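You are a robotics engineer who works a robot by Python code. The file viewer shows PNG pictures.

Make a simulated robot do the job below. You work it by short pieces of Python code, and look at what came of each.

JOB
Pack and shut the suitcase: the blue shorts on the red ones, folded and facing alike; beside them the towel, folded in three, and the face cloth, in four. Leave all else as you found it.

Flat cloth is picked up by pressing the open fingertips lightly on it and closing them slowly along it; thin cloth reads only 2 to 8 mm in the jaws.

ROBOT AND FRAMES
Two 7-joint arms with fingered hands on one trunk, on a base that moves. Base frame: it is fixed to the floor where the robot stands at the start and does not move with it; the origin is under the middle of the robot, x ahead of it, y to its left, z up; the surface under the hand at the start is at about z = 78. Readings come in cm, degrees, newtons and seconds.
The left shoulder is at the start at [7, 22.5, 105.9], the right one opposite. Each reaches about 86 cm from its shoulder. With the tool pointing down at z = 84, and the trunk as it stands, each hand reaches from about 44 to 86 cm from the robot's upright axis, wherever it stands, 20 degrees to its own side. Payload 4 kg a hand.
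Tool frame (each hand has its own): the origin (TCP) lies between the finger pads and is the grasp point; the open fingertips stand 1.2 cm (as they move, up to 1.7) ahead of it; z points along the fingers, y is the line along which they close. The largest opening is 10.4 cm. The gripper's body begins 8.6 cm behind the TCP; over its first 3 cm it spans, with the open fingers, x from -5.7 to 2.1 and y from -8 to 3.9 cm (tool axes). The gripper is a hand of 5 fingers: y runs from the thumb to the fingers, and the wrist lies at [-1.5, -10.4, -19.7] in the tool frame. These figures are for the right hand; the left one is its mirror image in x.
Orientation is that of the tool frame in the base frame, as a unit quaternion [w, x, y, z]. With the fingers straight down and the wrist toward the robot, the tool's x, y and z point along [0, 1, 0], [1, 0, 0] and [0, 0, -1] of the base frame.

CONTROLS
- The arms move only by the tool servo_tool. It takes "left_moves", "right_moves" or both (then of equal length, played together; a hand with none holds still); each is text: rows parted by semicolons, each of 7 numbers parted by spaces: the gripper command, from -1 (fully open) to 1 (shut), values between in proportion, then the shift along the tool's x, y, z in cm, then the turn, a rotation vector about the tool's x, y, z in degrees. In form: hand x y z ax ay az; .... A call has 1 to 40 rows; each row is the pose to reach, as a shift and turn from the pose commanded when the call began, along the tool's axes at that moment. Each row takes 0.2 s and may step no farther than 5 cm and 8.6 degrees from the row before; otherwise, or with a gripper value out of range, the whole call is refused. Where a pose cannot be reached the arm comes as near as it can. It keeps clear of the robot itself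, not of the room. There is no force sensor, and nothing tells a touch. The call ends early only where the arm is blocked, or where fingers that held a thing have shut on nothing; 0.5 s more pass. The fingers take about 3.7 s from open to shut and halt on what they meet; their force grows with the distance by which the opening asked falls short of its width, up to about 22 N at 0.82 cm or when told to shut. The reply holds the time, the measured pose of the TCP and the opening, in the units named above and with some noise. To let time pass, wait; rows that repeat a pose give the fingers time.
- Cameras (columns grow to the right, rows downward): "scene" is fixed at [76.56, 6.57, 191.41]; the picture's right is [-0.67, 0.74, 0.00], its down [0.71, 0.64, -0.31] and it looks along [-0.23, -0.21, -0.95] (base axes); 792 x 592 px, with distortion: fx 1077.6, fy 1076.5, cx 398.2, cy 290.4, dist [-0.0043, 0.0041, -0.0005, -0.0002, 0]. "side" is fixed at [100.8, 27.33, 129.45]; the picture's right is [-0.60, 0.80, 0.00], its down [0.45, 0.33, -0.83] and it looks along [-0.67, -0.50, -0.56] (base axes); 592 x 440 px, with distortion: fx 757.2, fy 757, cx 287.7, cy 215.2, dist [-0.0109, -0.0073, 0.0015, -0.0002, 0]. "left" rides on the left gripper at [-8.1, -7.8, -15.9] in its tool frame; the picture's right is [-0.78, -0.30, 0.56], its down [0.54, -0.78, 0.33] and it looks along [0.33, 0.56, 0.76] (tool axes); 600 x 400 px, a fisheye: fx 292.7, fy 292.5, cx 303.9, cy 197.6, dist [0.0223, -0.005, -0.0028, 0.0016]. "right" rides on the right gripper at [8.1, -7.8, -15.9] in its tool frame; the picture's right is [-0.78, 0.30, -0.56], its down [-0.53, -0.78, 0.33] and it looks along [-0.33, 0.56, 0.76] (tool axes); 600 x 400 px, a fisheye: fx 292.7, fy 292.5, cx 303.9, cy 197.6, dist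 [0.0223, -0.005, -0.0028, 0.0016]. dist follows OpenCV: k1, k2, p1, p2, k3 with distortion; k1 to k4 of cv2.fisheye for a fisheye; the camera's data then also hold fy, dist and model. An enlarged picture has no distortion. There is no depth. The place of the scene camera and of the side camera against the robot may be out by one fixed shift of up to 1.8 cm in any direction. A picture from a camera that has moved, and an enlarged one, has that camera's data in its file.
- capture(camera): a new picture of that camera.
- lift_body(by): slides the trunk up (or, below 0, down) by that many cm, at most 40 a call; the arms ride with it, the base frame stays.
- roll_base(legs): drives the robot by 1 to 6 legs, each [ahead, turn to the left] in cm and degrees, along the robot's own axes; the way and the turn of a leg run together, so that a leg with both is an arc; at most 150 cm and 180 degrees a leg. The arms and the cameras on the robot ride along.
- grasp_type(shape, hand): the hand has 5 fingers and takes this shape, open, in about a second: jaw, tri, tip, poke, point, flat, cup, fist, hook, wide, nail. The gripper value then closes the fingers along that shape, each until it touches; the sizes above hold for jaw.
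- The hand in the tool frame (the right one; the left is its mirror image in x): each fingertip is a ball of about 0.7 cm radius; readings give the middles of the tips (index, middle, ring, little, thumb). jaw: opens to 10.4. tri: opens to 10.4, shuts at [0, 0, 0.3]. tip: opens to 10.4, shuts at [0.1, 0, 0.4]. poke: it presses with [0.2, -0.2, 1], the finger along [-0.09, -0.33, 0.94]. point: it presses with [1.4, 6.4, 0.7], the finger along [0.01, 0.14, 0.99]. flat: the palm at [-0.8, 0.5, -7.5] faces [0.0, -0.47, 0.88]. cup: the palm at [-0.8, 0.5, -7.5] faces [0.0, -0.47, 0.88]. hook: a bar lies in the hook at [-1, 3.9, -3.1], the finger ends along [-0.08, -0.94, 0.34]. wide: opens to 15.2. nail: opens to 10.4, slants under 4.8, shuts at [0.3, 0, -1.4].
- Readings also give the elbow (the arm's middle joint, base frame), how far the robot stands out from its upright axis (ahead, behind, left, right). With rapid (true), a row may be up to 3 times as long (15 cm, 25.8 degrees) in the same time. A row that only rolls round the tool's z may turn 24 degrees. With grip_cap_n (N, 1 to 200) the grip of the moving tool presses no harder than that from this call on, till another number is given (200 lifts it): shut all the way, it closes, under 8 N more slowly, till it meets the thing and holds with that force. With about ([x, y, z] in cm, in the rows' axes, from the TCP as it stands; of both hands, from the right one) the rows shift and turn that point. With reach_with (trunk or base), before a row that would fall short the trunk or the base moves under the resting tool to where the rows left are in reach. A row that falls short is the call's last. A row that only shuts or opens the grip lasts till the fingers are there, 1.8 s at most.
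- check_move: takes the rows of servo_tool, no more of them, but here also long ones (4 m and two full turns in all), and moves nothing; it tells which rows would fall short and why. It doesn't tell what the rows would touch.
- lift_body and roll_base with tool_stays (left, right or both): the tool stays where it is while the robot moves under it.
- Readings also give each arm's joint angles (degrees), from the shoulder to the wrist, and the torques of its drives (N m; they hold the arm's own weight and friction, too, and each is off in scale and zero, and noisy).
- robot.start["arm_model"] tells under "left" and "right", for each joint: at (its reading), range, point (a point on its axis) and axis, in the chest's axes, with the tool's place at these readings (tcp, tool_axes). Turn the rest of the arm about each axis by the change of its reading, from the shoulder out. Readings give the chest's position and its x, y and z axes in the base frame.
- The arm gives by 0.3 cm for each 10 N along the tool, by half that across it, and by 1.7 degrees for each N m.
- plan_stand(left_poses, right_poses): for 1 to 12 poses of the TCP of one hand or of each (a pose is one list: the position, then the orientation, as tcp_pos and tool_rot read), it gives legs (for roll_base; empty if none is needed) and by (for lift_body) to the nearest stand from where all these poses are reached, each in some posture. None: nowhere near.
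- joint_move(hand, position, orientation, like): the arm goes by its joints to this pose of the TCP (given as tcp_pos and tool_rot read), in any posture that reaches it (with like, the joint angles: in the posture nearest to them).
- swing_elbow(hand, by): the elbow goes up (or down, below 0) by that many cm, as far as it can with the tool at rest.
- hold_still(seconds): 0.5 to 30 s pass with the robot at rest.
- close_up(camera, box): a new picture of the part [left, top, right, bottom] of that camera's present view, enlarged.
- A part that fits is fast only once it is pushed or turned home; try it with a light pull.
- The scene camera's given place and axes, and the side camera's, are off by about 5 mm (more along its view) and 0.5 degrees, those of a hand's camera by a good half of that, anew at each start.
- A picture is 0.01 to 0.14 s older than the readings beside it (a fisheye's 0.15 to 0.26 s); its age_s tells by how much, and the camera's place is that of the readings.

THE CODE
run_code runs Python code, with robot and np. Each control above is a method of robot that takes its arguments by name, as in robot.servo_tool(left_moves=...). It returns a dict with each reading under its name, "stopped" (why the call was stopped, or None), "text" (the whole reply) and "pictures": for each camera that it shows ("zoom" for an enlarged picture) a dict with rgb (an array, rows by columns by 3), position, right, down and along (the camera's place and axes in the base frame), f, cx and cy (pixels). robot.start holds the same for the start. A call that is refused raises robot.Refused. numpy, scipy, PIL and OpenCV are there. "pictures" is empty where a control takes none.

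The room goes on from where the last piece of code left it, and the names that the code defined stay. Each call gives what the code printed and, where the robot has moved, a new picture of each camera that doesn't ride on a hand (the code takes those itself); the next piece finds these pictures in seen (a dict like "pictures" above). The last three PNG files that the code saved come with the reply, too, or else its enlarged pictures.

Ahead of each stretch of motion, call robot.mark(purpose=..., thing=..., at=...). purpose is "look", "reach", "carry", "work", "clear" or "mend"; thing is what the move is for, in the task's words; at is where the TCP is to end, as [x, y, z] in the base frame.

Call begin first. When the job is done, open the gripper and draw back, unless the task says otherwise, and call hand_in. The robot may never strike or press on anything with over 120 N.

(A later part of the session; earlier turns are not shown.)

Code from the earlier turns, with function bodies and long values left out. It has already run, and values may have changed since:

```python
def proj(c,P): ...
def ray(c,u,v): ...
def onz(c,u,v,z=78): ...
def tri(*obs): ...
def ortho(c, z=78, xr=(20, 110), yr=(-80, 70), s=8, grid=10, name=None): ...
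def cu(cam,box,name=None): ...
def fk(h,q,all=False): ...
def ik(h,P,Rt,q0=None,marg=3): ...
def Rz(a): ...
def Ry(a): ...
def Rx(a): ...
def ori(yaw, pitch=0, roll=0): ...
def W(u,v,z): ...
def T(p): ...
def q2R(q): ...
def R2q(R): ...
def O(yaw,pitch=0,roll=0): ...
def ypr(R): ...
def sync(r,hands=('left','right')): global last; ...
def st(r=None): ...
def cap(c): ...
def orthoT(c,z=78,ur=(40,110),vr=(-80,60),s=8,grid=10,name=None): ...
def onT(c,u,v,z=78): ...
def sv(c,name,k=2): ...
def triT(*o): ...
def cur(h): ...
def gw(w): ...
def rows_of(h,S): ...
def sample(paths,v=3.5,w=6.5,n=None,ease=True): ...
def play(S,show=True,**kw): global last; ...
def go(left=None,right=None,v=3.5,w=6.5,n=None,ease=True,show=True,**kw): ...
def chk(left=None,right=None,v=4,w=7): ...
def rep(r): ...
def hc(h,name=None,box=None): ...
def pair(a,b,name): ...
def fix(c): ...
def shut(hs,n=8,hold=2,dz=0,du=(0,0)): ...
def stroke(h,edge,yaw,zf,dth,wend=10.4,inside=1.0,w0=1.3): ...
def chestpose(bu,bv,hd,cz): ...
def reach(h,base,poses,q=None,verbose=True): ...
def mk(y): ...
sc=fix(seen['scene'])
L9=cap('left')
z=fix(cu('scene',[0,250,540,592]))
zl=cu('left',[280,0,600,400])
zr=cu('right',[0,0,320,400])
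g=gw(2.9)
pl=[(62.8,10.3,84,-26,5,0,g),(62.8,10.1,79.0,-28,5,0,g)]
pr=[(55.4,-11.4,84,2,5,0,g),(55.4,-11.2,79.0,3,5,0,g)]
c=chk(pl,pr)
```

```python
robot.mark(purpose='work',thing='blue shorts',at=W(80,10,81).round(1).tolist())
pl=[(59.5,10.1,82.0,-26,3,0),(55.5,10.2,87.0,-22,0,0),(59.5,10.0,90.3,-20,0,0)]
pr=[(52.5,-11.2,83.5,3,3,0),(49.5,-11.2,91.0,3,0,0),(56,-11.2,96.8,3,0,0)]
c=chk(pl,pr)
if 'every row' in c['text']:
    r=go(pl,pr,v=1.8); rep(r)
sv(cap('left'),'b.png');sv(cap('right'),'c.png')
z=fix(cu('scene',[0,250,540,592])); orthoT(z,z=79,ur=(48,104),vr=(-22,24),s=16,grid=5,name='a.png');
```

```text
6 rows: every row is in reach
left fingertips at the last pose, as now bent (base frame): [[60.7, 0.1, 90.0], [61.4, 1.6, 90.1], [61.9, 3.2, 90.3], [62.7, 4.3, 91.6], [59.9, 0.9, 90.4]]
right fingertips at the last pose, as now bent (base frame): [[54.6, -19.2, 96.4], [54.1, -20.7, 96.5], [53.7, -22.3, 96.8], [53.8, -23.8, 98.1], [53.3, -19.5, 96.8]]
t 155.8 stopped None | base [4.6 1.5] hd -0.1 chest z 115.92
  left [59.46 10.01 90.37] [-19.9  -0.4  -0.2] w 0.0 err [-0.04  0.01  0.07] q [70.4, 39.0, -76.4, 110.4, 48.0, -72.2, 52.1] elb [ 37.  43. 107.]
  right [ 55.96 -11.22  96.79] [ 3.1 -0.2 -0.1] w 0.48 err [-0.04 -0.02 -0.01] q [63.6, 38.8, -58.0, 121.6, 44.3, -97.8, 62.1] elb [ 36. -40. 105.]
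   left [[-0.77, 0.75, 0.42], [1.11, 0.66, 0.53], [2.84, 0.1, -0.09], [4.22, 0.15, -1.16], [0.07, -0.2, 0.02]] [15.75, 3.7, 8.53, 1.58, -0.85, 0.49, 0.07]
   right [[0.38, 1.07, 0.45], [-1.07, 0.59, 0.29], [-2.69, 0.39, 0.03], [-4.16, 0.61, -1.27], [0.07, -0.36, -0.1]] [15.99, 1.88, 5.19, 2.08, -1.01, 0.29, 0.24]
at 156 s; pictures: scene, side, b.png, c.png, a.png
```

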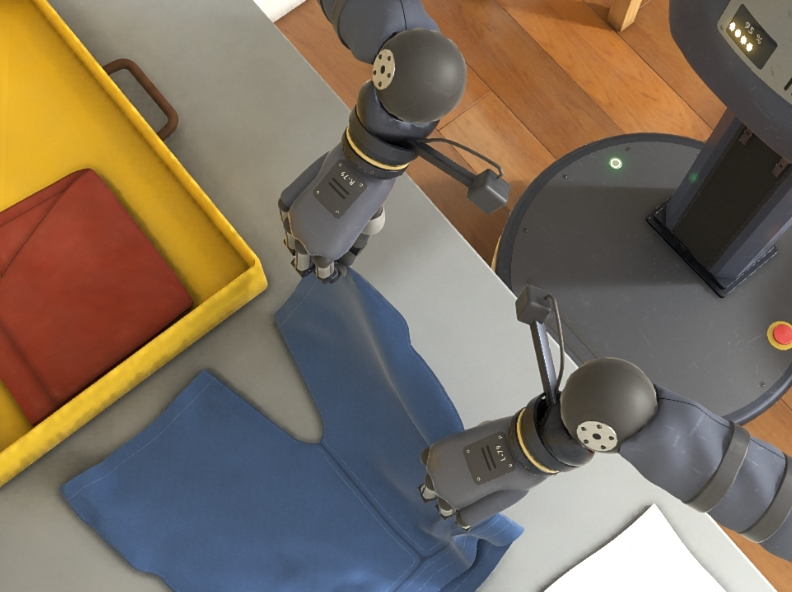

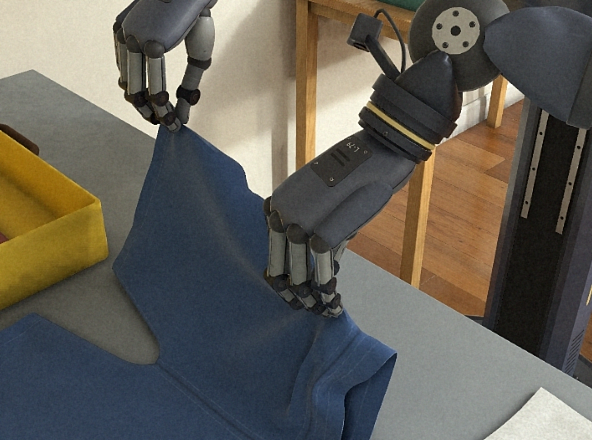

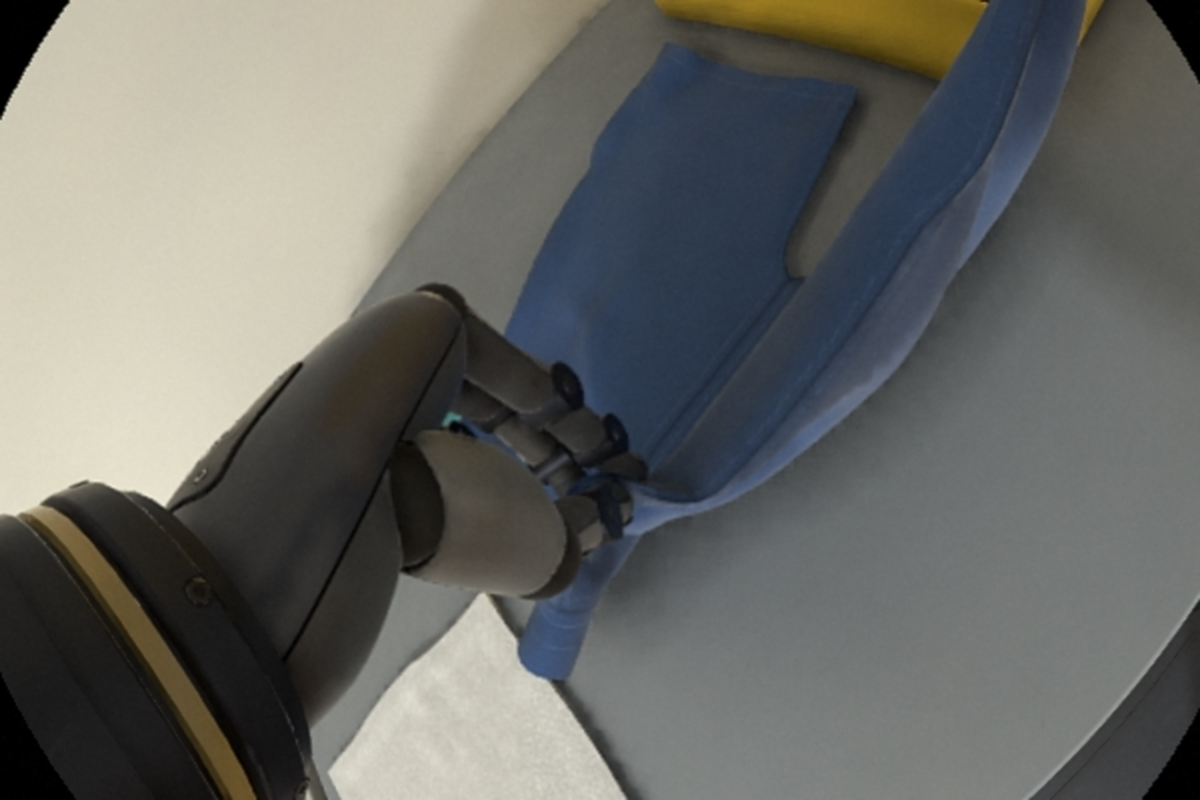

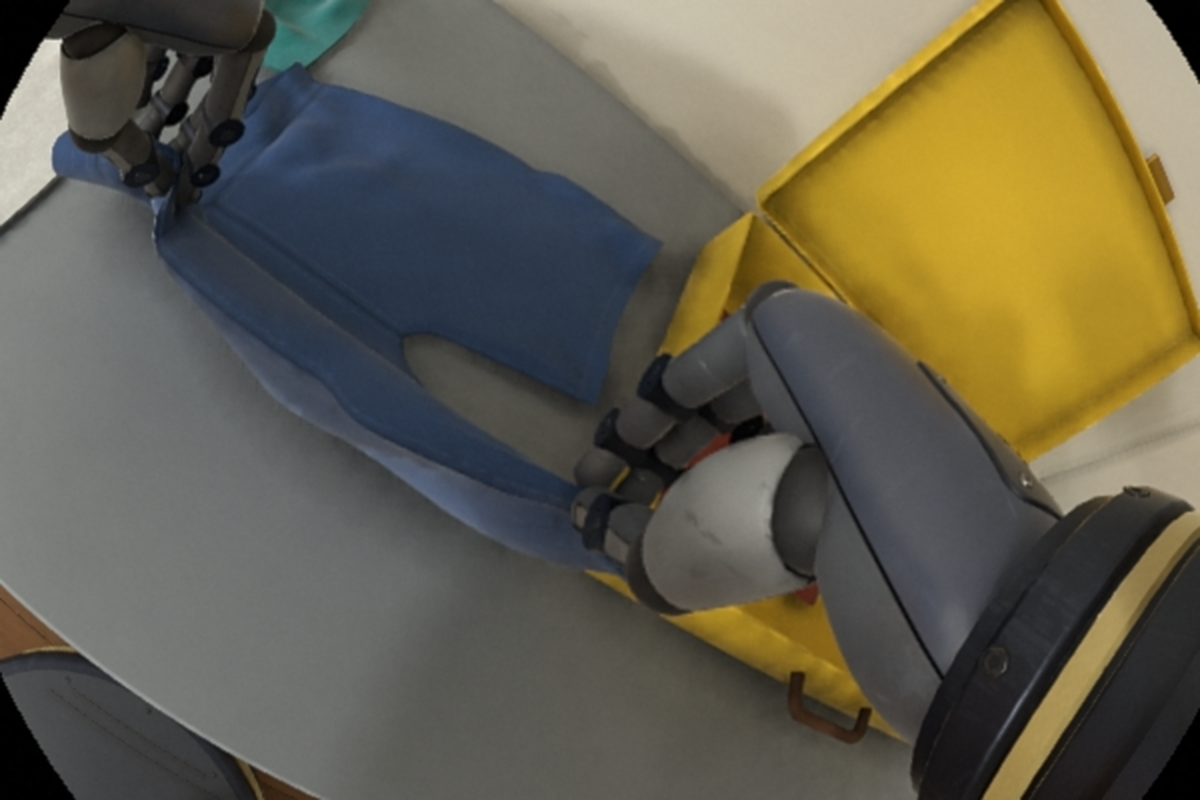

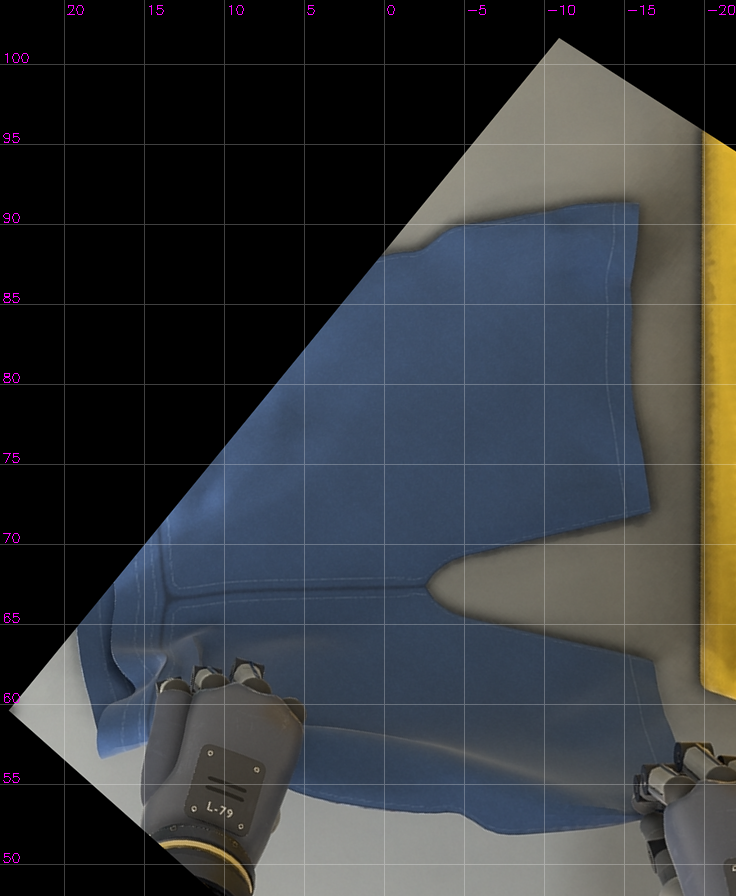

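```python
r=robot.roll_base(legs=[[14,0]]); sync(r); st()
pl=[(75,10.0,87.6,-14,-5,0),(77.5,10,84.8,-6,-10,0),(79.6,10,82.6,0,-14,0)]
pr=[(75.5,-11.3,91.8,5,-5,0),(81.5,-11.3,86.5,7,-10,0),(86.8,-11.3,82.8,8,-14,0)]
c=chk(pl,pr)
if 'every row' in c['text']:
    r=go(pl,pr,v=1.7); rep(r)
sv(cap('left'),'b.png');sv(cap('right'),'c.png')
z=fix(cu('scene',[0,250,540,592])); orthoT(z,z=79.3,ur=(58,98),vr=(-22,24),s=18,grid=5,name='a.png');
```

```text
t 158.1 stopped None | base [18.5  0.9] hd -0.3 chest z 115.92
  left [73.3   9.95 90.4 ] [-19.9  -0.1  -0.1] w 0.0 err [0. 0. 0.] q [70.3, 39.0, -76.4, 110.5, 47.6, -72.1, 52.2] elb [ 51.  43. 107.]
  right [ 69.79 -11.23  96.9 ] [ 3.1  0.  -0.2] w 0.48 err [0. 0. 0.] q [63.7, 38.8, -58.0, 121.6, 44.3, -97.8, 62.1] elb [ 50. -40. 105.]
6 rows: every row is in reach
left fingertips at the last pose, as now bent (base frame): [[80.7, -3.0, 81.9], [81.0, -1.2, 82.0], [80.8, 0.6, 82.5], [81.4, 1.9, 83.7], [80.1, -2.0, 82.6]]
right fingertips at the last pose, as now bent (base frame): [[85.0, -23.9, 82.1], [84.6, -25.4, 82.3], [84.5, -27.0, 82.6], [84.9, -28.5, 83.8], [83.8, -24.3, 82.8]]
t 162.1 stopped None | base [18.5  0.9] hd -0.3 chest z 115.92
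  left [79.7  10.   82.51] [ -0.1 -13.8  -0. ] w 0.0 err [ 0.1   0.   -0.09] q [68.0, 24.2, -77.0, 80.6, 50.6, -76.8, 56.3] elb [ 55.  36. 105.]
  right [ 86.83 -11.2   82.77] [  8.1 -13.8   0.3] w 0.48 err [ 0.03  0.1  -0.03] q [65.2, 17.7, -61.7, 59.1, 49.1, -73.1, 27.6] elb [ 55. -30. 103.]
   left [[-0.82, 0.69, 0.51], [1.11, 0.66, 0.53], [2.77, -0.02, 0.04], [4.22, 0.15, -1.16], [0.07, -0.2, 0.02]] [18.03, 3.29, 8.2, 1.8, -0.65, 0.19, 0.1]
   right [[0.38, 1.07, 0.45], [-1.08, 0.56, 0.28], [-2.69, 0.39, 0.03], [-4.16, 0.61, -1.27], [0.07, -0.36, -0.1]] [21.87, 0.57, 4.1, 3.61, -0.45, 0.39, 0.23]
at 162 s; pictures: scene, side, b.png, c.png, a.png
```

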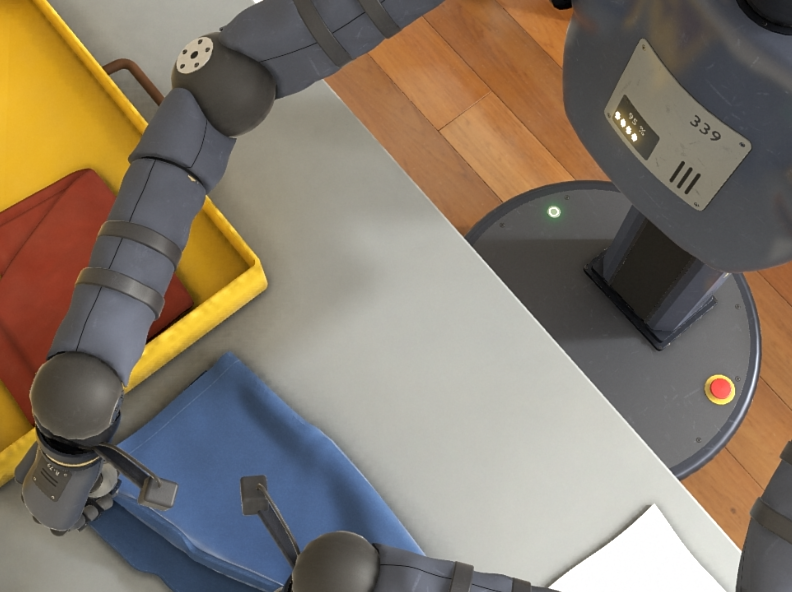

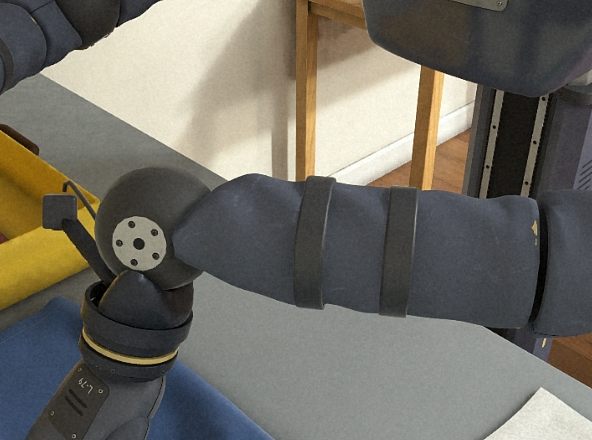

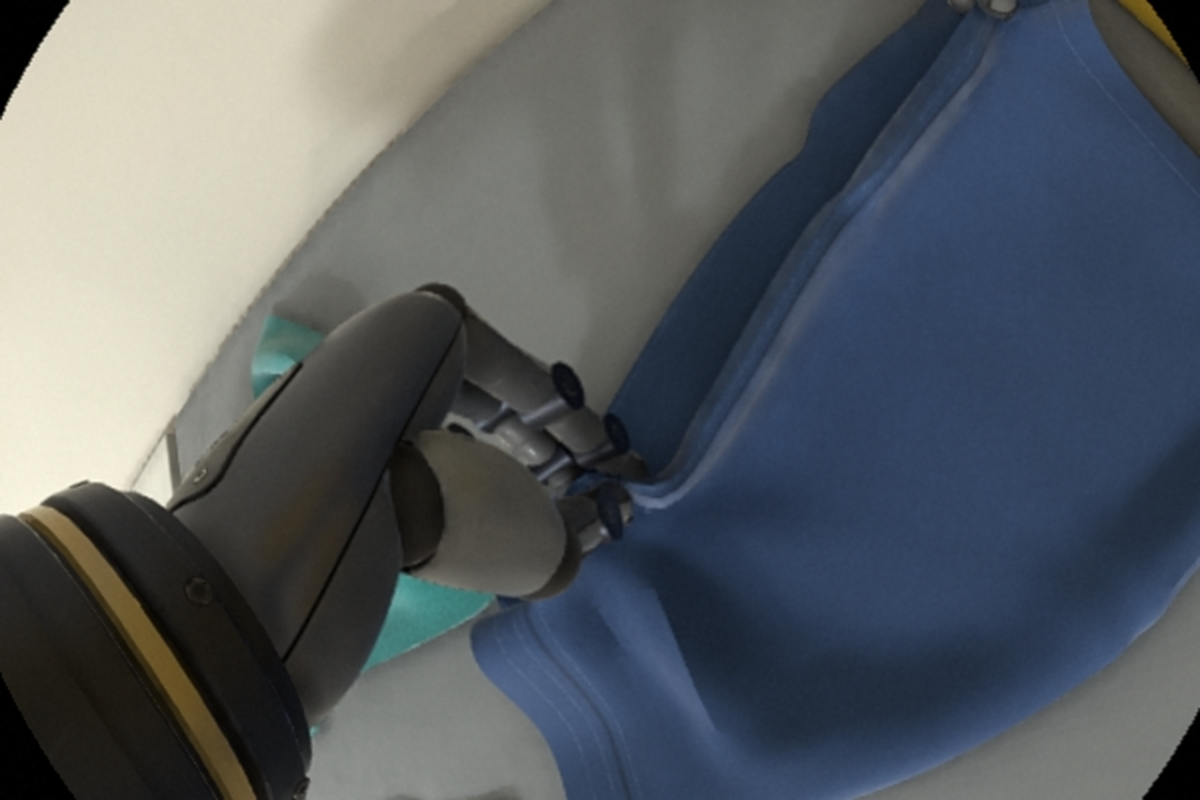

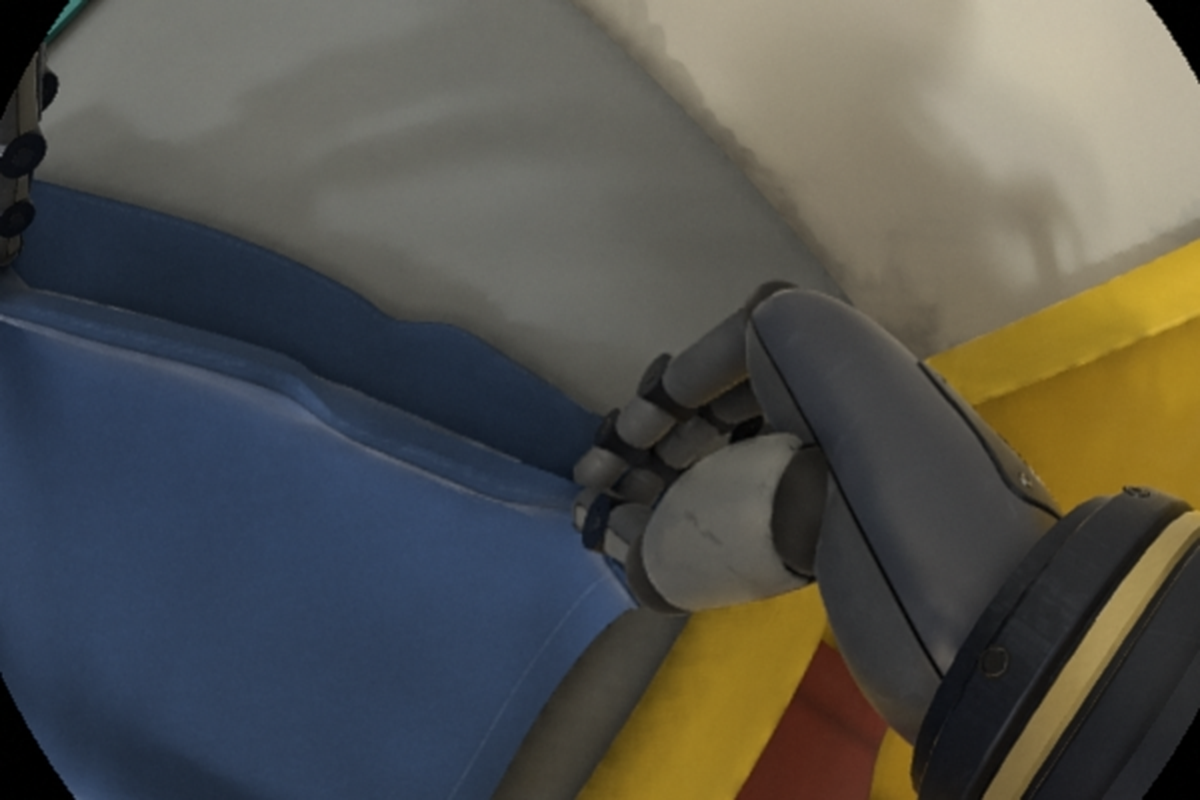

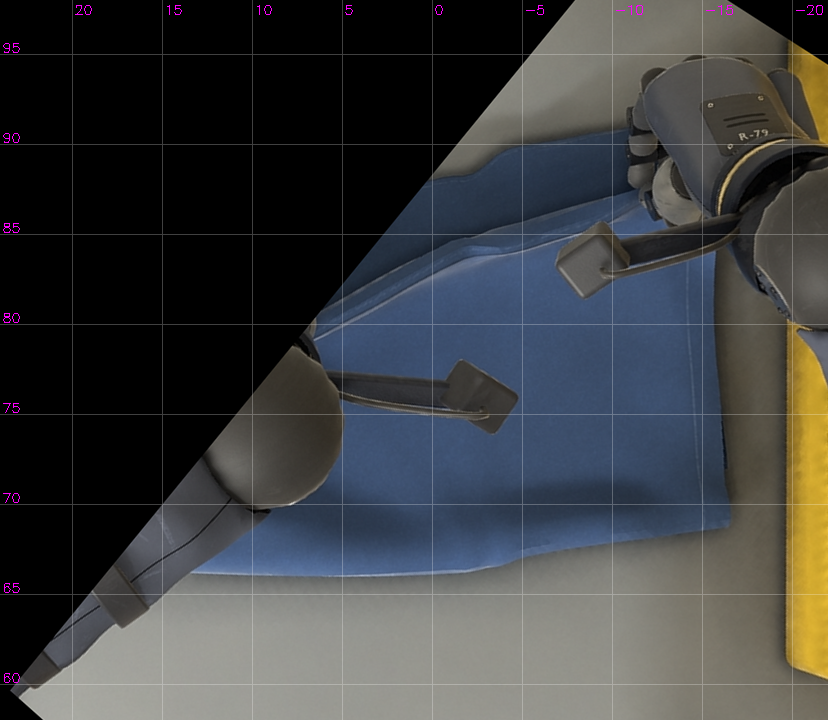

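```python
pl=[(81.3,10,82.0,2,-14,0),(82.6,10,80.9,4,-14,0)]
pr=[(88.6,-11.2,82.1,8,-13,0),(89.8,-11.2,80.9,8,-12,0)]
r=go(pl,pr,v=1.0,show=False)
robot.mark(purpose='clear',thing='blue shorts',at=W(78,10,93).round(1).tolist())
pl=[(83.6,10,80.8,4,-10,0,gw(2.0)),(86,10,81.0,4,-5,0,gw(3.0)),(86.3,10,84,4,0,0,gw(4.5)),(78,10,93,10,0,0,gw(7))]
pr=[(90.8,-11.2,80.8,8,-8,0,gw(2.0)),(93.2,-11.2,81.0,8,-3,0,gw(3.0)),(93.3,-11.2,84,8,0,0,gw(4.5)),(82,-13,94,20,0,0,gw(7))]
c=chk(pl,pr)
if 'every row' in c['text']:
    r=go(pl,pr,v=2.0)
zl=cu('left',[280,0,600,400]); orthoT(zl,z=79.5,ur=(58,98),vr=(-22,28),s=18,grid=5,name='b.png');
zr=cu('right',[0,0,320,400]); orthoT(zr,z=79.5,ur=(58,98),vr=(-22,28),s=18,grid=5,name='c.png');
z=fix(cu('scene',[0,250,540,592])); orthoT(z,z=79.5,ur=(58,98),vr=(-22,28),s=18,grid=5,name='a.png');
```

```text
13 rows: every row is in reach
left fingertips at the last pose, as now bent (base frame): [[79.4, -2.7, 92.5], [79.3, -0.8, 92.6], [78.6, 0.9, 93.0], [78.8, 2.3, 94.2], [78.5, -1.8, 93.0]]
right fingertips at the last pose, as now bent (base frame): [[80.0, -24.7, 93.5], [80.0, -26.2, 93.7], [80.1, -27.8, 93.9], [80.6, -29.3, 95.1], [78.9, -25.3, 93.9]]
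t 168.0 stopped None | base [18.5  0.9] hd -0.3 chest z 115.86
  left [78.1  10.   92.97] [9.8 0.2 0.3] w 7.18 err [ 0.1  -0.   -0.03] q [74.4, 28.0, -75.6, 99.9, 41.1, -91.0, 75.8] elb [ 55.  38. 108.]
  right [ 82.02 -13.03  93.9 ] [19.9  0.   0.3] w 6.82 err [ 0.02 -0.03 -0.1 ] q [65.6, 35.8, -58.3, 92.4, 53.2, -73.8, 28.3] elb [ 51. -39. 105.]
at 168 s; pictures: scene, side, b.png, c.png, a.png
```

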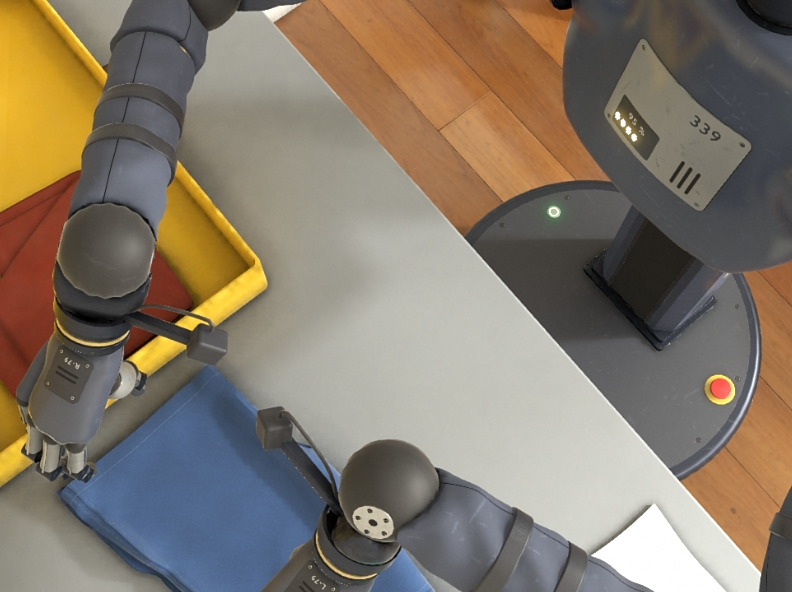

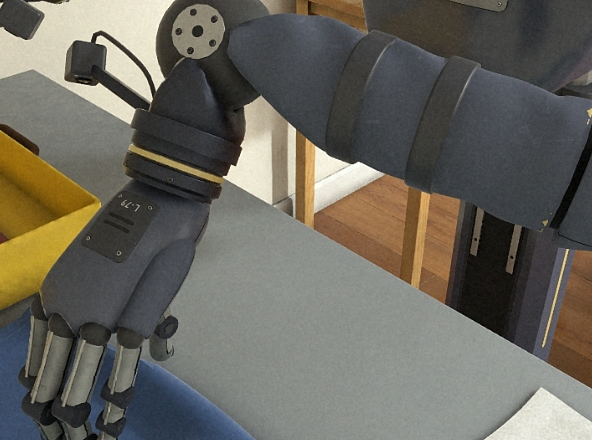

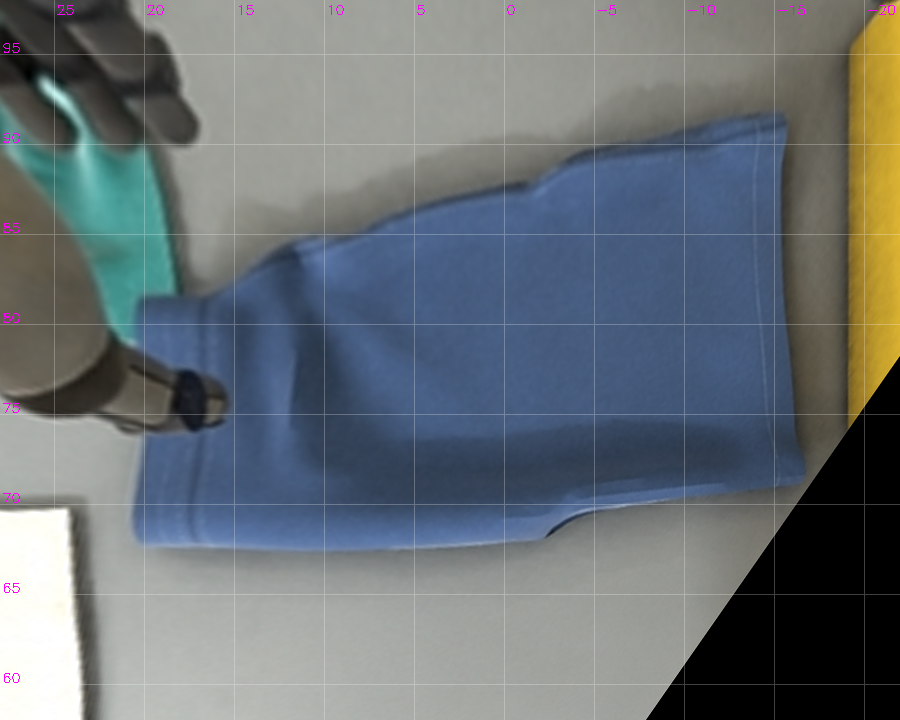

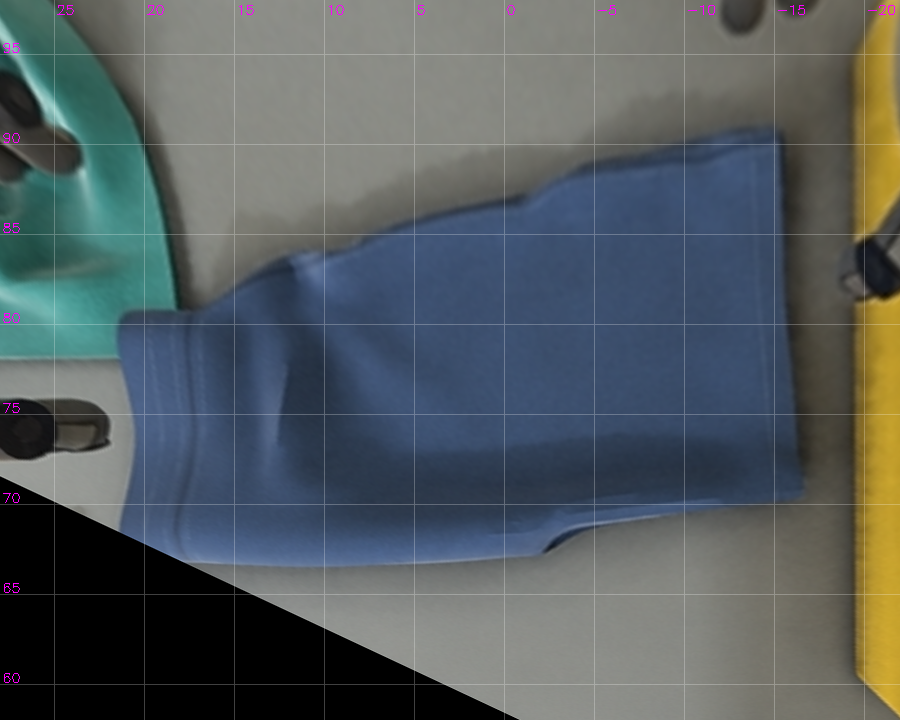

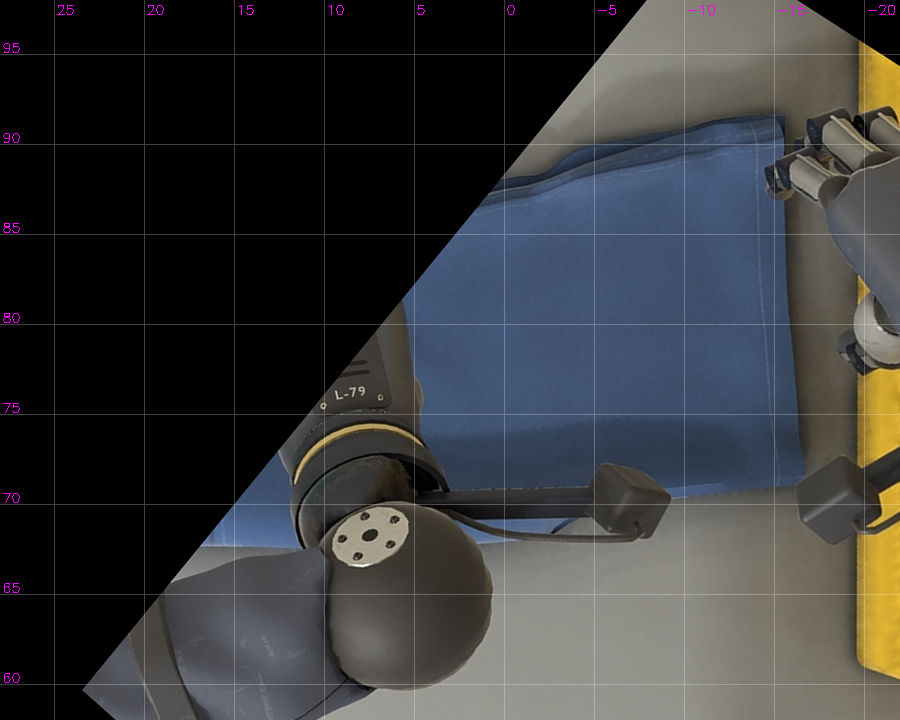

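```python
def pairpose(cu_,cv_,z,yaw,sep=12.3,ys=15,rs=14,pitch=0,g=None):
    x=np.array([-np.sin(np.radians(yaw)),np.cos(np.radians(yaw))])
    l=np.array([cu_,cv_])+x*sep/2; r=np.array([cu_,cv_])-x*sep/2
    return (l[0],l[1],z,yaw-ys,pitch,-rs,g),(r[0],r[1],z,yaw+ys,pitch,rs,g)
def both(seq): 
    P=[pairpose(*s[:4],**(s[4] if len(s)>4 else {})) for s in seq]; return [p[0] for p in P],[p[1] for p in P]
pickL,pickR=both([(78.5,-0.3,88,90),(78.5,-0.3,79.5,90),(78.5,-0.3,95,90),(78,-3,106,70)])
layL,layR=both([(80,-25,106,20),(87.5,-34.5,104,0),(88,-34.5,97.5,0),(72,-34.5,82,0,dict(pitch=10))])
for base in [(18.5,0.9,0,118),(18.5,0.9,15,118),(23,1,10,118),(23,1,20,118),(23,1,20,124)]:
    print('pick',base,round(reach('left',base,[p[:6] for p in pickL],verbose=False),1),round(reach('right',base,[p[:6] for p in pickR],verbose=False),1))
for base in [(18.5,0.9,-25,120),(23,1,-25,120),(23,1,-35,120),(23,1,-25,124),(23,-8,-25,122)]:
    print('lay',base,round(reach('left',base,[p[:6] for p in layL],verbose=False),1),round(reach('right',base,[p[:6] for p in layR],verbose=False),1))
```

```text
pick (18.5, 0.9, 0, 118) 0.0 5.2
pick (18.5, 0.9, 15, 118) 0.4 1.3
pick (23, 1, 10, 118) 0.0 0.0
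pick (23, 1, 20, 118) 1.0 0.0
pick (23, 1, 20, 124) 1.5 0.0
lay (18.5, 0.9, -25, 120) 0.0 4.8
lay (23, 1, -25, 120) 0.0 7.2
lay (23, 1, -35, 120) 0.0 4.8
lay (23, 1, -25, 124) 0.0 6.1
lay (23, -8, -25, 122) 0.0 0.0
at 168 s; pictures: none, as the robot has not moved
```

```python
for base in [(23,1,-30,122),(23,-4,-30,122),(25,-2,-35,122)]:
    print(base); reach('right',base,[p[:6] for p in layR]); reach('left',base,[p[:6] for p in layL])
```

```text
(23, 1, -30, 122)
   [ 82.10342388 -30.77910962 106.          35.           0.
  14.        ] e 0.0 [ 81.  -1. -44.  32.  78. -83. -35.] elb [ 47. -37. 118.]
   [ 87.5  -40.65 104.    15.     0.    14.  ] e 2.0 [ 88.  -4. -44.   7.  77. -67. -37.] elb [ 48. -35. 122.]
   [ 88.   -40.65  97.5   15.     0.    14.  ] e 2.5 [ 82.  -4. -44.   7.  77. -61. -40.] elb [ 48. -35. 119.]
   [ 72.   -40.65  82.    15.    10.    14.  ] e 5.5 [ 65.   6. -34.   5.  89. -68. -70.] elb [ 43. -39. 109.]
   [ 77.89657612 -19.22089038 106.           5.           0.
 -14.        ] e 0.0 [  75.   29.  -67.  108.   41. -106.  102.] elb [ 73.  15. 115.]
   [ 87.5  -28.35 104.   -15.     0.   -14.  ] e 0.0 [ 77.  20. -67.  75.  45. -77.  70.] elb [ 72.  10. 116.]
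   [ 88.   -28.35  97.5  -15.     0.   -14.  ] e 0.0 [ 72.  20. -70.  73.  41. -70.  71.] elb [ 71.  10. 113.]
   [ 72.   -28.35  82.   -15.    10.   -14.  ] e 0.0 [ 51.  18. -83.  92.   4. -75. 100.] elb [ 66.  12. 102.]
(23, -4, -30, 122)
   [ 82.10342388 -30.77910962 106.          35.           0.
  14.        ] e 0.0 [ 78.  -1. -47.  42.  78. -81. -26.] elb [ 47. -41. 117.]
   [ 87.5  -40.65 104.    15.     0.    14.  ] e 0.7 [ 88.  -7. -47.   7.  78. -67. -33.] elb [ 49. -38. 122.]
   [ 88.   -40.65  97.5   15.     0.    14.  ] e 1.2 [ 82.  -8. -47.   7.  78. -61. -36.] elb [ 49. -38. 119.]
   [ 72.   -40.65  82.    15.    10.    14.  ] e 7.1 [ 64.   2. -37.   5.  90. -67. -67.] elb [ 44. -42. 109.]
   [ 77.89657612 -19.22089038 106.           5.           0.
 -14.        ] e 0.0 [  73.   38.  -65.  116.   43. -106.  102.] elb [ 72.  15. 115.]
   [ 87.5  -28.35 104.   -15.     0.   -14.  ] e 0.0 [ 75.  29. -66.  85.  46. -78.  70.] elb [ 73.  10. 115.]
   [ 88.   -28.35  97.5  -15.     0.   -14.  ] e 0.0 [ 70.  29. -69.  83.  42. -71.  72.] elb [ 72.  10. 112.]
   [ 72.   -28.35  82.   -15.    10.   -14.  ] e 0.0 [ 48.  26. -81. 101.   3. -76. 100.] elb [ 66.  12. 102.]
(25, -2, -35, 122)
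   [ 82.10342388 -30.77910962 106.          35.           0.
  14.        ] e 0.0 [ 80.  -6. -46.  38.  78. -82. -30.] elb [ 47. -39. 117.]
   [ 87.5  -40.65 104.    15.     0.    14.  ] e 1.3 [ 88. -10. -46.   7.  78. -67. -35.] elb [ 48. -37. 122.]
   [ 88.   -40.65  97.5   15.     0.    14.  ] e 1.8 [ 82. -11. -47.   7.  78. -61. -38.] elb [ 48. -37. 119.]
   [ 72.   -40.65  82.    15.    10.    14.  ] e 6.3 [ 64.  -1. -37.   5.  89. -68. -68.] elb [ 44. -41. 109.]
   [ 77.89657612 -19.22089038 106.           5.           0.
 -14.        ] e 0.0 [  72.   40.  -64.  120.   44. -110.  107.] elb [ 76.  14. 115.]
   [ 87.5  -28.35 104.   -15.     0.   -14.  ] e 0.0 [ 74.  34. -66.  91.  45. -82.  75.] elb [ 76.  10. 115.]
   [ 88.   -28.35  97.5  -15.     0.   -14.  ] e 0.0 [ 68.  34. -68.  89.  40. -75.  77.] elb [ 75.  11. 112.]
   [ 72.   -28.35  82.   -15.    10.   -14.  ] e 0.0 [ 47.  28. -82. 104.   2. -80. 105.] elb [ 70.  11. 102.]
at 168 s; pictures: none, as the robot has not moved
```

```python
for base in [(24,1,-14,120),(24,1,-8,120)]:
    print(base,reach('right',base,[p[:6] for p in layR],verbose=False),reach('left',base,[p[:6] for p in layL],verbose=False))
for base in [(24,1,5,120),(24,1,10,120)]:
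    print('pick',base,round(reach('left',base,[p[:6] for p in pickL],verbose=False),1),round(reach('right',base,[p[:6] for p in pickR],verbose=False),1))
```

```text
(24, 1, -14, 120) 0.001483071101509525 0.0007924279668797795
(24, 1, -8, 120) 0.0011979950451339043 0.0013180419193795643
pick (24, 1, 5, 120) 0.0 0.8
pick (24, 1, 10, 120) 0.0 0.0
at 168 s; pictures: none, as the robot has not moved
```

```python
robot.mark(purpose='reach',thing='blue shorts',at=W(72.4,-0.3,79.5).round(1).tolist())
r=robot.lift_body(by=4); sync(r)
r=robot.roll_base(legs=[[5.5,10.3]]); sync(r); st()
g=gw(8.0)
pl,pr=both([(81,4,93,55,dict(sep=17,ys=12,rs=9,g=g)),(78.55,-0.3,85,90,dict(g=g,pitch=2.5))])
c=chk(pl,pr)
if 'every row' in c['text']:
    r=go(pl,pr,v=3,w=7); rep(r)
    sv(cap('left'),'b.png');sv(cap('right'),'c.png')
```

```text
t 170.8 stopped None | base [24.3  2. ] hd 10.2 chest z 119.86
  left [81.04 20.69 96.99] [20.   0.1 -0.1] w 7.18 err [0. 0. 0.] q [74.7, 28.4, -76.1, 100.1, 41.6, -90.3, 76.3] elb [ 53.  44. 112.]
  right [88.99 -1.28 97.96] [29.9 -0.1  0.3] w 6.84 err [0. 0. 0.] q [66.1, 35.9, -58.9, 92.3, 53.6, -73.6, 28.5] elb [ 64. -32. 110.]
11 rows: every row is in reach
left fingertips at the last pose, as now bent (base frame): [[73.8, -7.7, 84.9], [72.4, -7.0, 84.5], [70.9, -6.3, 84.5], [69.3, -5.4, 85.4], [69.9, -15.2, 84.5]]
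right fingertips at the last pose, as now bent (base frame): [[82.6, -9.0, 84.9], [84.2, -8.8, 84.5], [86.0, -8.6, 84.5], [87.7, -8.2, 85.4], [84.1, -17.3, 84.5]]
t 174.1 stopped None | base [24.3  2. ] hd 10.2 chest z 119.8
  left [72.45 -0.28 84.97] [ 75.1   2.5 -14.1] w 8.14 err [ 0.05  0.02 -0.03] q [66.9, -13.6, -96.5, 76.1, 40.2, -115.4, 156.7] elb [ 57.  21. 107.]
  right [84.7  -0.31 84.99] [105.2   2.6  13.9] w 7.84 err [ 0.   -0.01 -0.01] q [64.3, 16.6, -56.8, 38.8, 96.9, -90.4, -76.1] elb [ 65. -22. 107.]
   left [[-0.63, 4.53, 0.42], [1.15, 4.55, 0.43], [2.84, 4.69, -0.11], [4.18, 4.54, -1.3], [0.11, -4.83, 0.35]] [14.34, -1.23, 6.89, 1.88, -0.79, -0.55, 0.06]
   right [[0.62, 4.56, 0.46], [-1.1, 4.59, 0.46], [-2.8, 4.66, 0.0], [-4.2, 4.58, -1.34], [0.03, -4.75, 0.35]] [22.36, -0.3, 3.47, 3.15, 1.21, -0.04, 0.16]
at 174 s; pictures: scene, side, b.png, c.png
```

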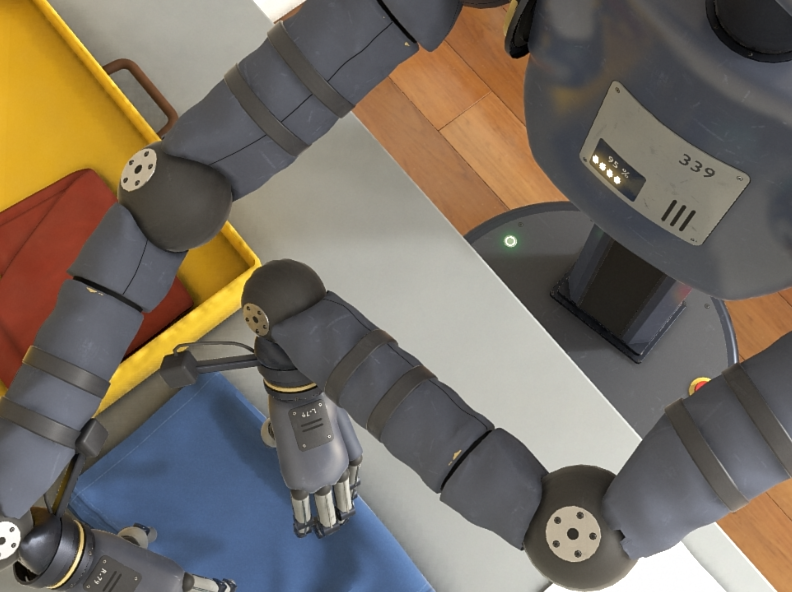

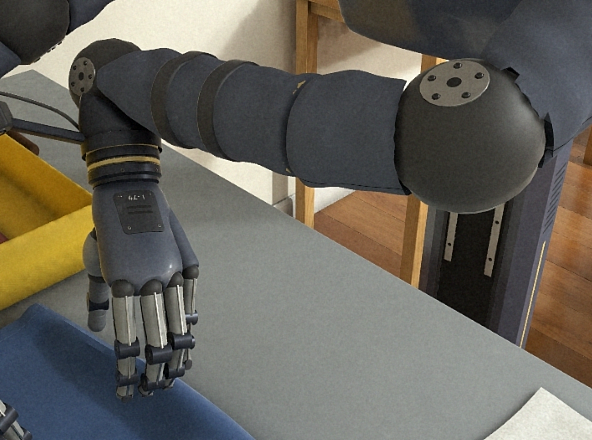

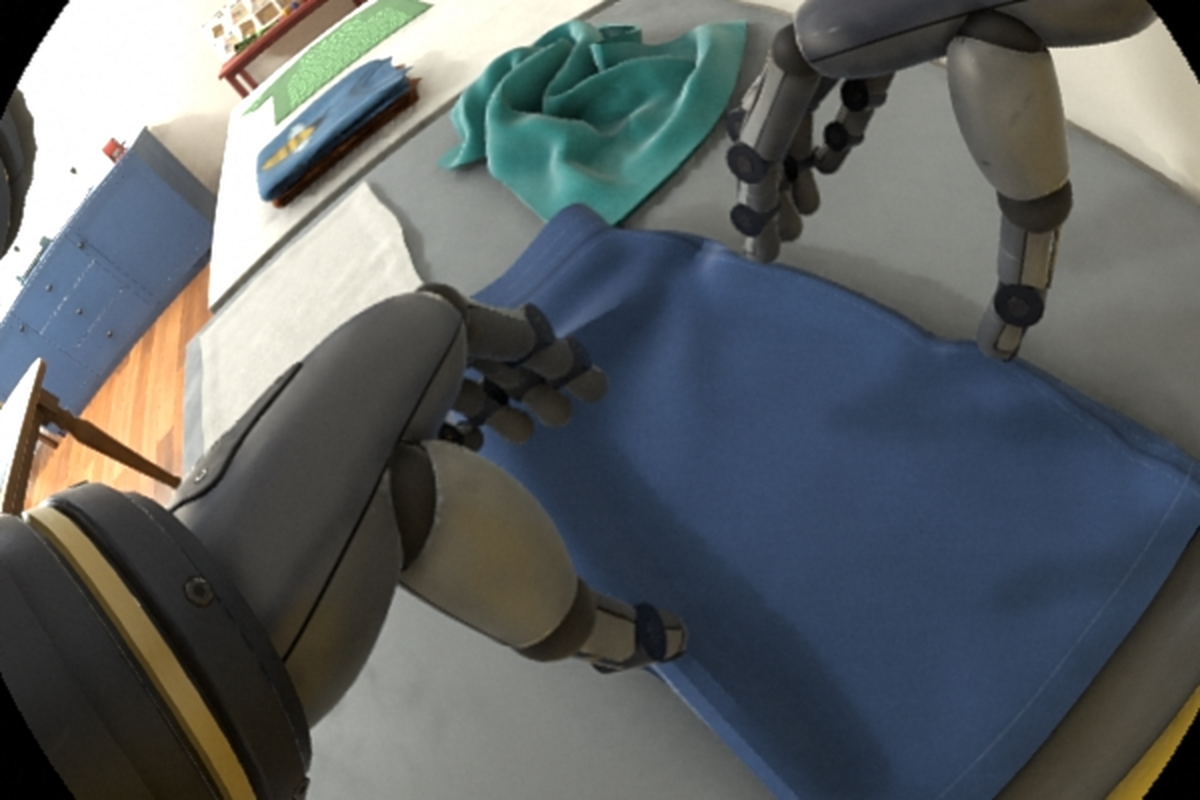

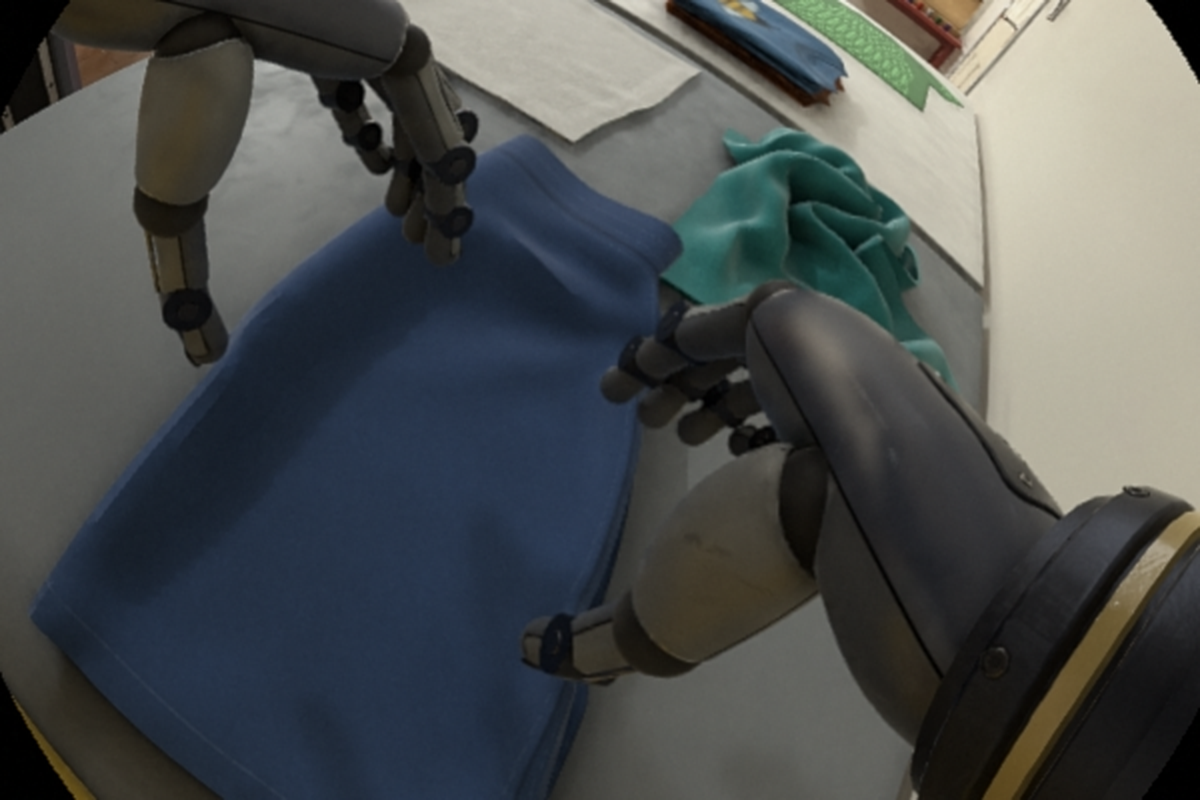

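```python
pl,pr=both([(78.55,-0.3,79.45,90,dict(g=g,pitch=2.5))])
r=go(pl,pr,v=1.6); rep(r)
ws=np.r_[np.linspace(8,0,17)[1:],0,0]
S={}
for h in ('left','right'):
    s=np.tile(cur(h),(len(ws),1)); s[:,6]=[gw(w_) for w_ in ws]; s[:,4]=np.clip(np.degrees(0.42/(ws+1.6)),0,8); S[h]=s
r=play(S); rep(r)
sv(cap('left'),'a.png')
robot.mark(purpose='carry',thing='blue shorts',at=W(72,-28,82).round(1).tolist())
pl,pr=both([(78.55,-0.3,85,89,dict(pitch=4)),(78.5,-0.6,91,82,dict(pitch=0))])
c=chk(pl,pr)
if 'every row' in c['text']:
    r=go(pl,pr,v=2); rep(r)
    sv(cap('left'),'b.png');sv(cap('right'),'c.png')
```

```text
t 175.6 stopped None | base [24.3  2. ] hd 10.2 chest z 119.96
  left [72.42 -0.27 79.66] [ 75.    2.3 -14.1] w 8.12 err [0.02 0.03 0.21] q [57.3, -14.1, -94.6, 69.5, 28.4, -111.7, 152.2] elb [ 55.  20. 103.]
  right [84.72 -0.22 79.59] [105.1   2.5  13.8] w 7.86 err [0.02 0.08 0.14] q [63.5, 10.3, -57.4, 23.5, 95.6, -87.5, -86.8] elb [ 65. -18. 106.]
   left [[-0.63, 4.53, 0.42], [1.09, 4.75, 0.41], [2.68, 4.7, -0.02], [4.18, 4.54, -1.3], [-0.04, -4.66, 0.32]] [11.95, -1.48, 5.1, 2.02, -0.12, -0.13, -0.03]
   right [[0.62, 4.56, 0.46], [-1.11, 4.7, 0.35], [-2.8, 4.66, 0.0], [-4.2, 4.58, -1.34], [0.03, -4.75, 0.35]] [20.04, 0.37, 1.89, 3.38, 0.89, -0.13, 0.19]
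t 179.8 stopped None | base [24.3  2. ] hd 10.2 chest z 119.83
  left [72.46 -0.23 79.65] [ 74.8   8.  -14. ] w 1.16 err [0.06 0.07 0.2 ] q [56.4, -17.3, -96.1, 65.1, 25.0, -114.6, 150.3] elb [ 54.  18. 102.]
  right [84.7 -0.2 79.6] [105.2   7.8  13.9] w 1.34 err [0.   0.1  0.15] q [64.9, 7.7, -54.7, 14.1, 98.1, -89.9, -94.3] elb [ 65. -17. 107.]
   left [[-0.72, 1.52, 0.33], [0.98, 1.38, 0.42], [2.71, 1.29, 0.0], [4.24, 1.12, -1.17], [-0.28, -0.26, -0.05]] [11.6, -3.14, 5.34, 2.42, -0.08, 0.02, -0.01]
   right [[0.6, 1.64, 0.33], [-1.15, 1.59, 0.32], [-2.77, 1.22, 0.04], [-4.21, 1.32, -1.25], [0.3, -0.22, -0.04]] [20.9, 0.6, 1.19, 2.76, 0.56, -0.02, 0.18]
3 rows: every row is in reach
left fingertips at the last pose, as now bent (base frame): [[73.1, -9.8, 90.8], [71.7, -9.0, 90.4], [70.1, -8.2, 90.3], [68.5, -7.4, 91.1], [71.8, -11.0, 91.2]]
right fingertips at the last pose, as now bent (base frame): [[82.8, -12.6, 90.7], [84.5, -12.7, 90.4], [86.2, -13.1, 90.3], [87.8, -13.0, 91.1], [83.1, -14.5, 91.1]]
t 181.9 stopped None | base [24.3  2. ] hd 10.2 chest z 119.91
  left [72.47  0.31 91.02] [ 67.   -0.1 -14. ] w 0.84 err [0.06 0.06 0.02] q [75.4, -8.4, -94.1, 87.9, 46.9, -115.0, 152.9] elb [ 59.  24. 112.]
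  right [84.61 -1.4  91.02] [97.1  0.  14. ] w 1.14 err [0.02 0.06 0.02] q [64.8, 24.3, -54.3, 55.5, 96.1, -89.7, -58.3] elb [ 65. -26. 108.]
   left [[-0.64, 1.58, 0.51], [1.12, 1.24, 0.41], [2.72, 0.7, -0.08], [4.27, 0.89, -1.18], [-0.3, -0.23, 0.02]] [15.12, -0.09, 7.4, 0.94, -0.66, -0.61, 0.06]
   right [[0.45, 1.48, 0.41], [-1.12, 1.39, 0.36], [-2.8, 0.99, 0.02], [-4.21, 1.08, -1.17], [0.12, -0.28, -0.04]] [21.6, 1.6, 4.5, 3.41, 1.27, 0.21, 0.19]
at 182 s; pictures: scene, side, a.png, b.png, c.png
```

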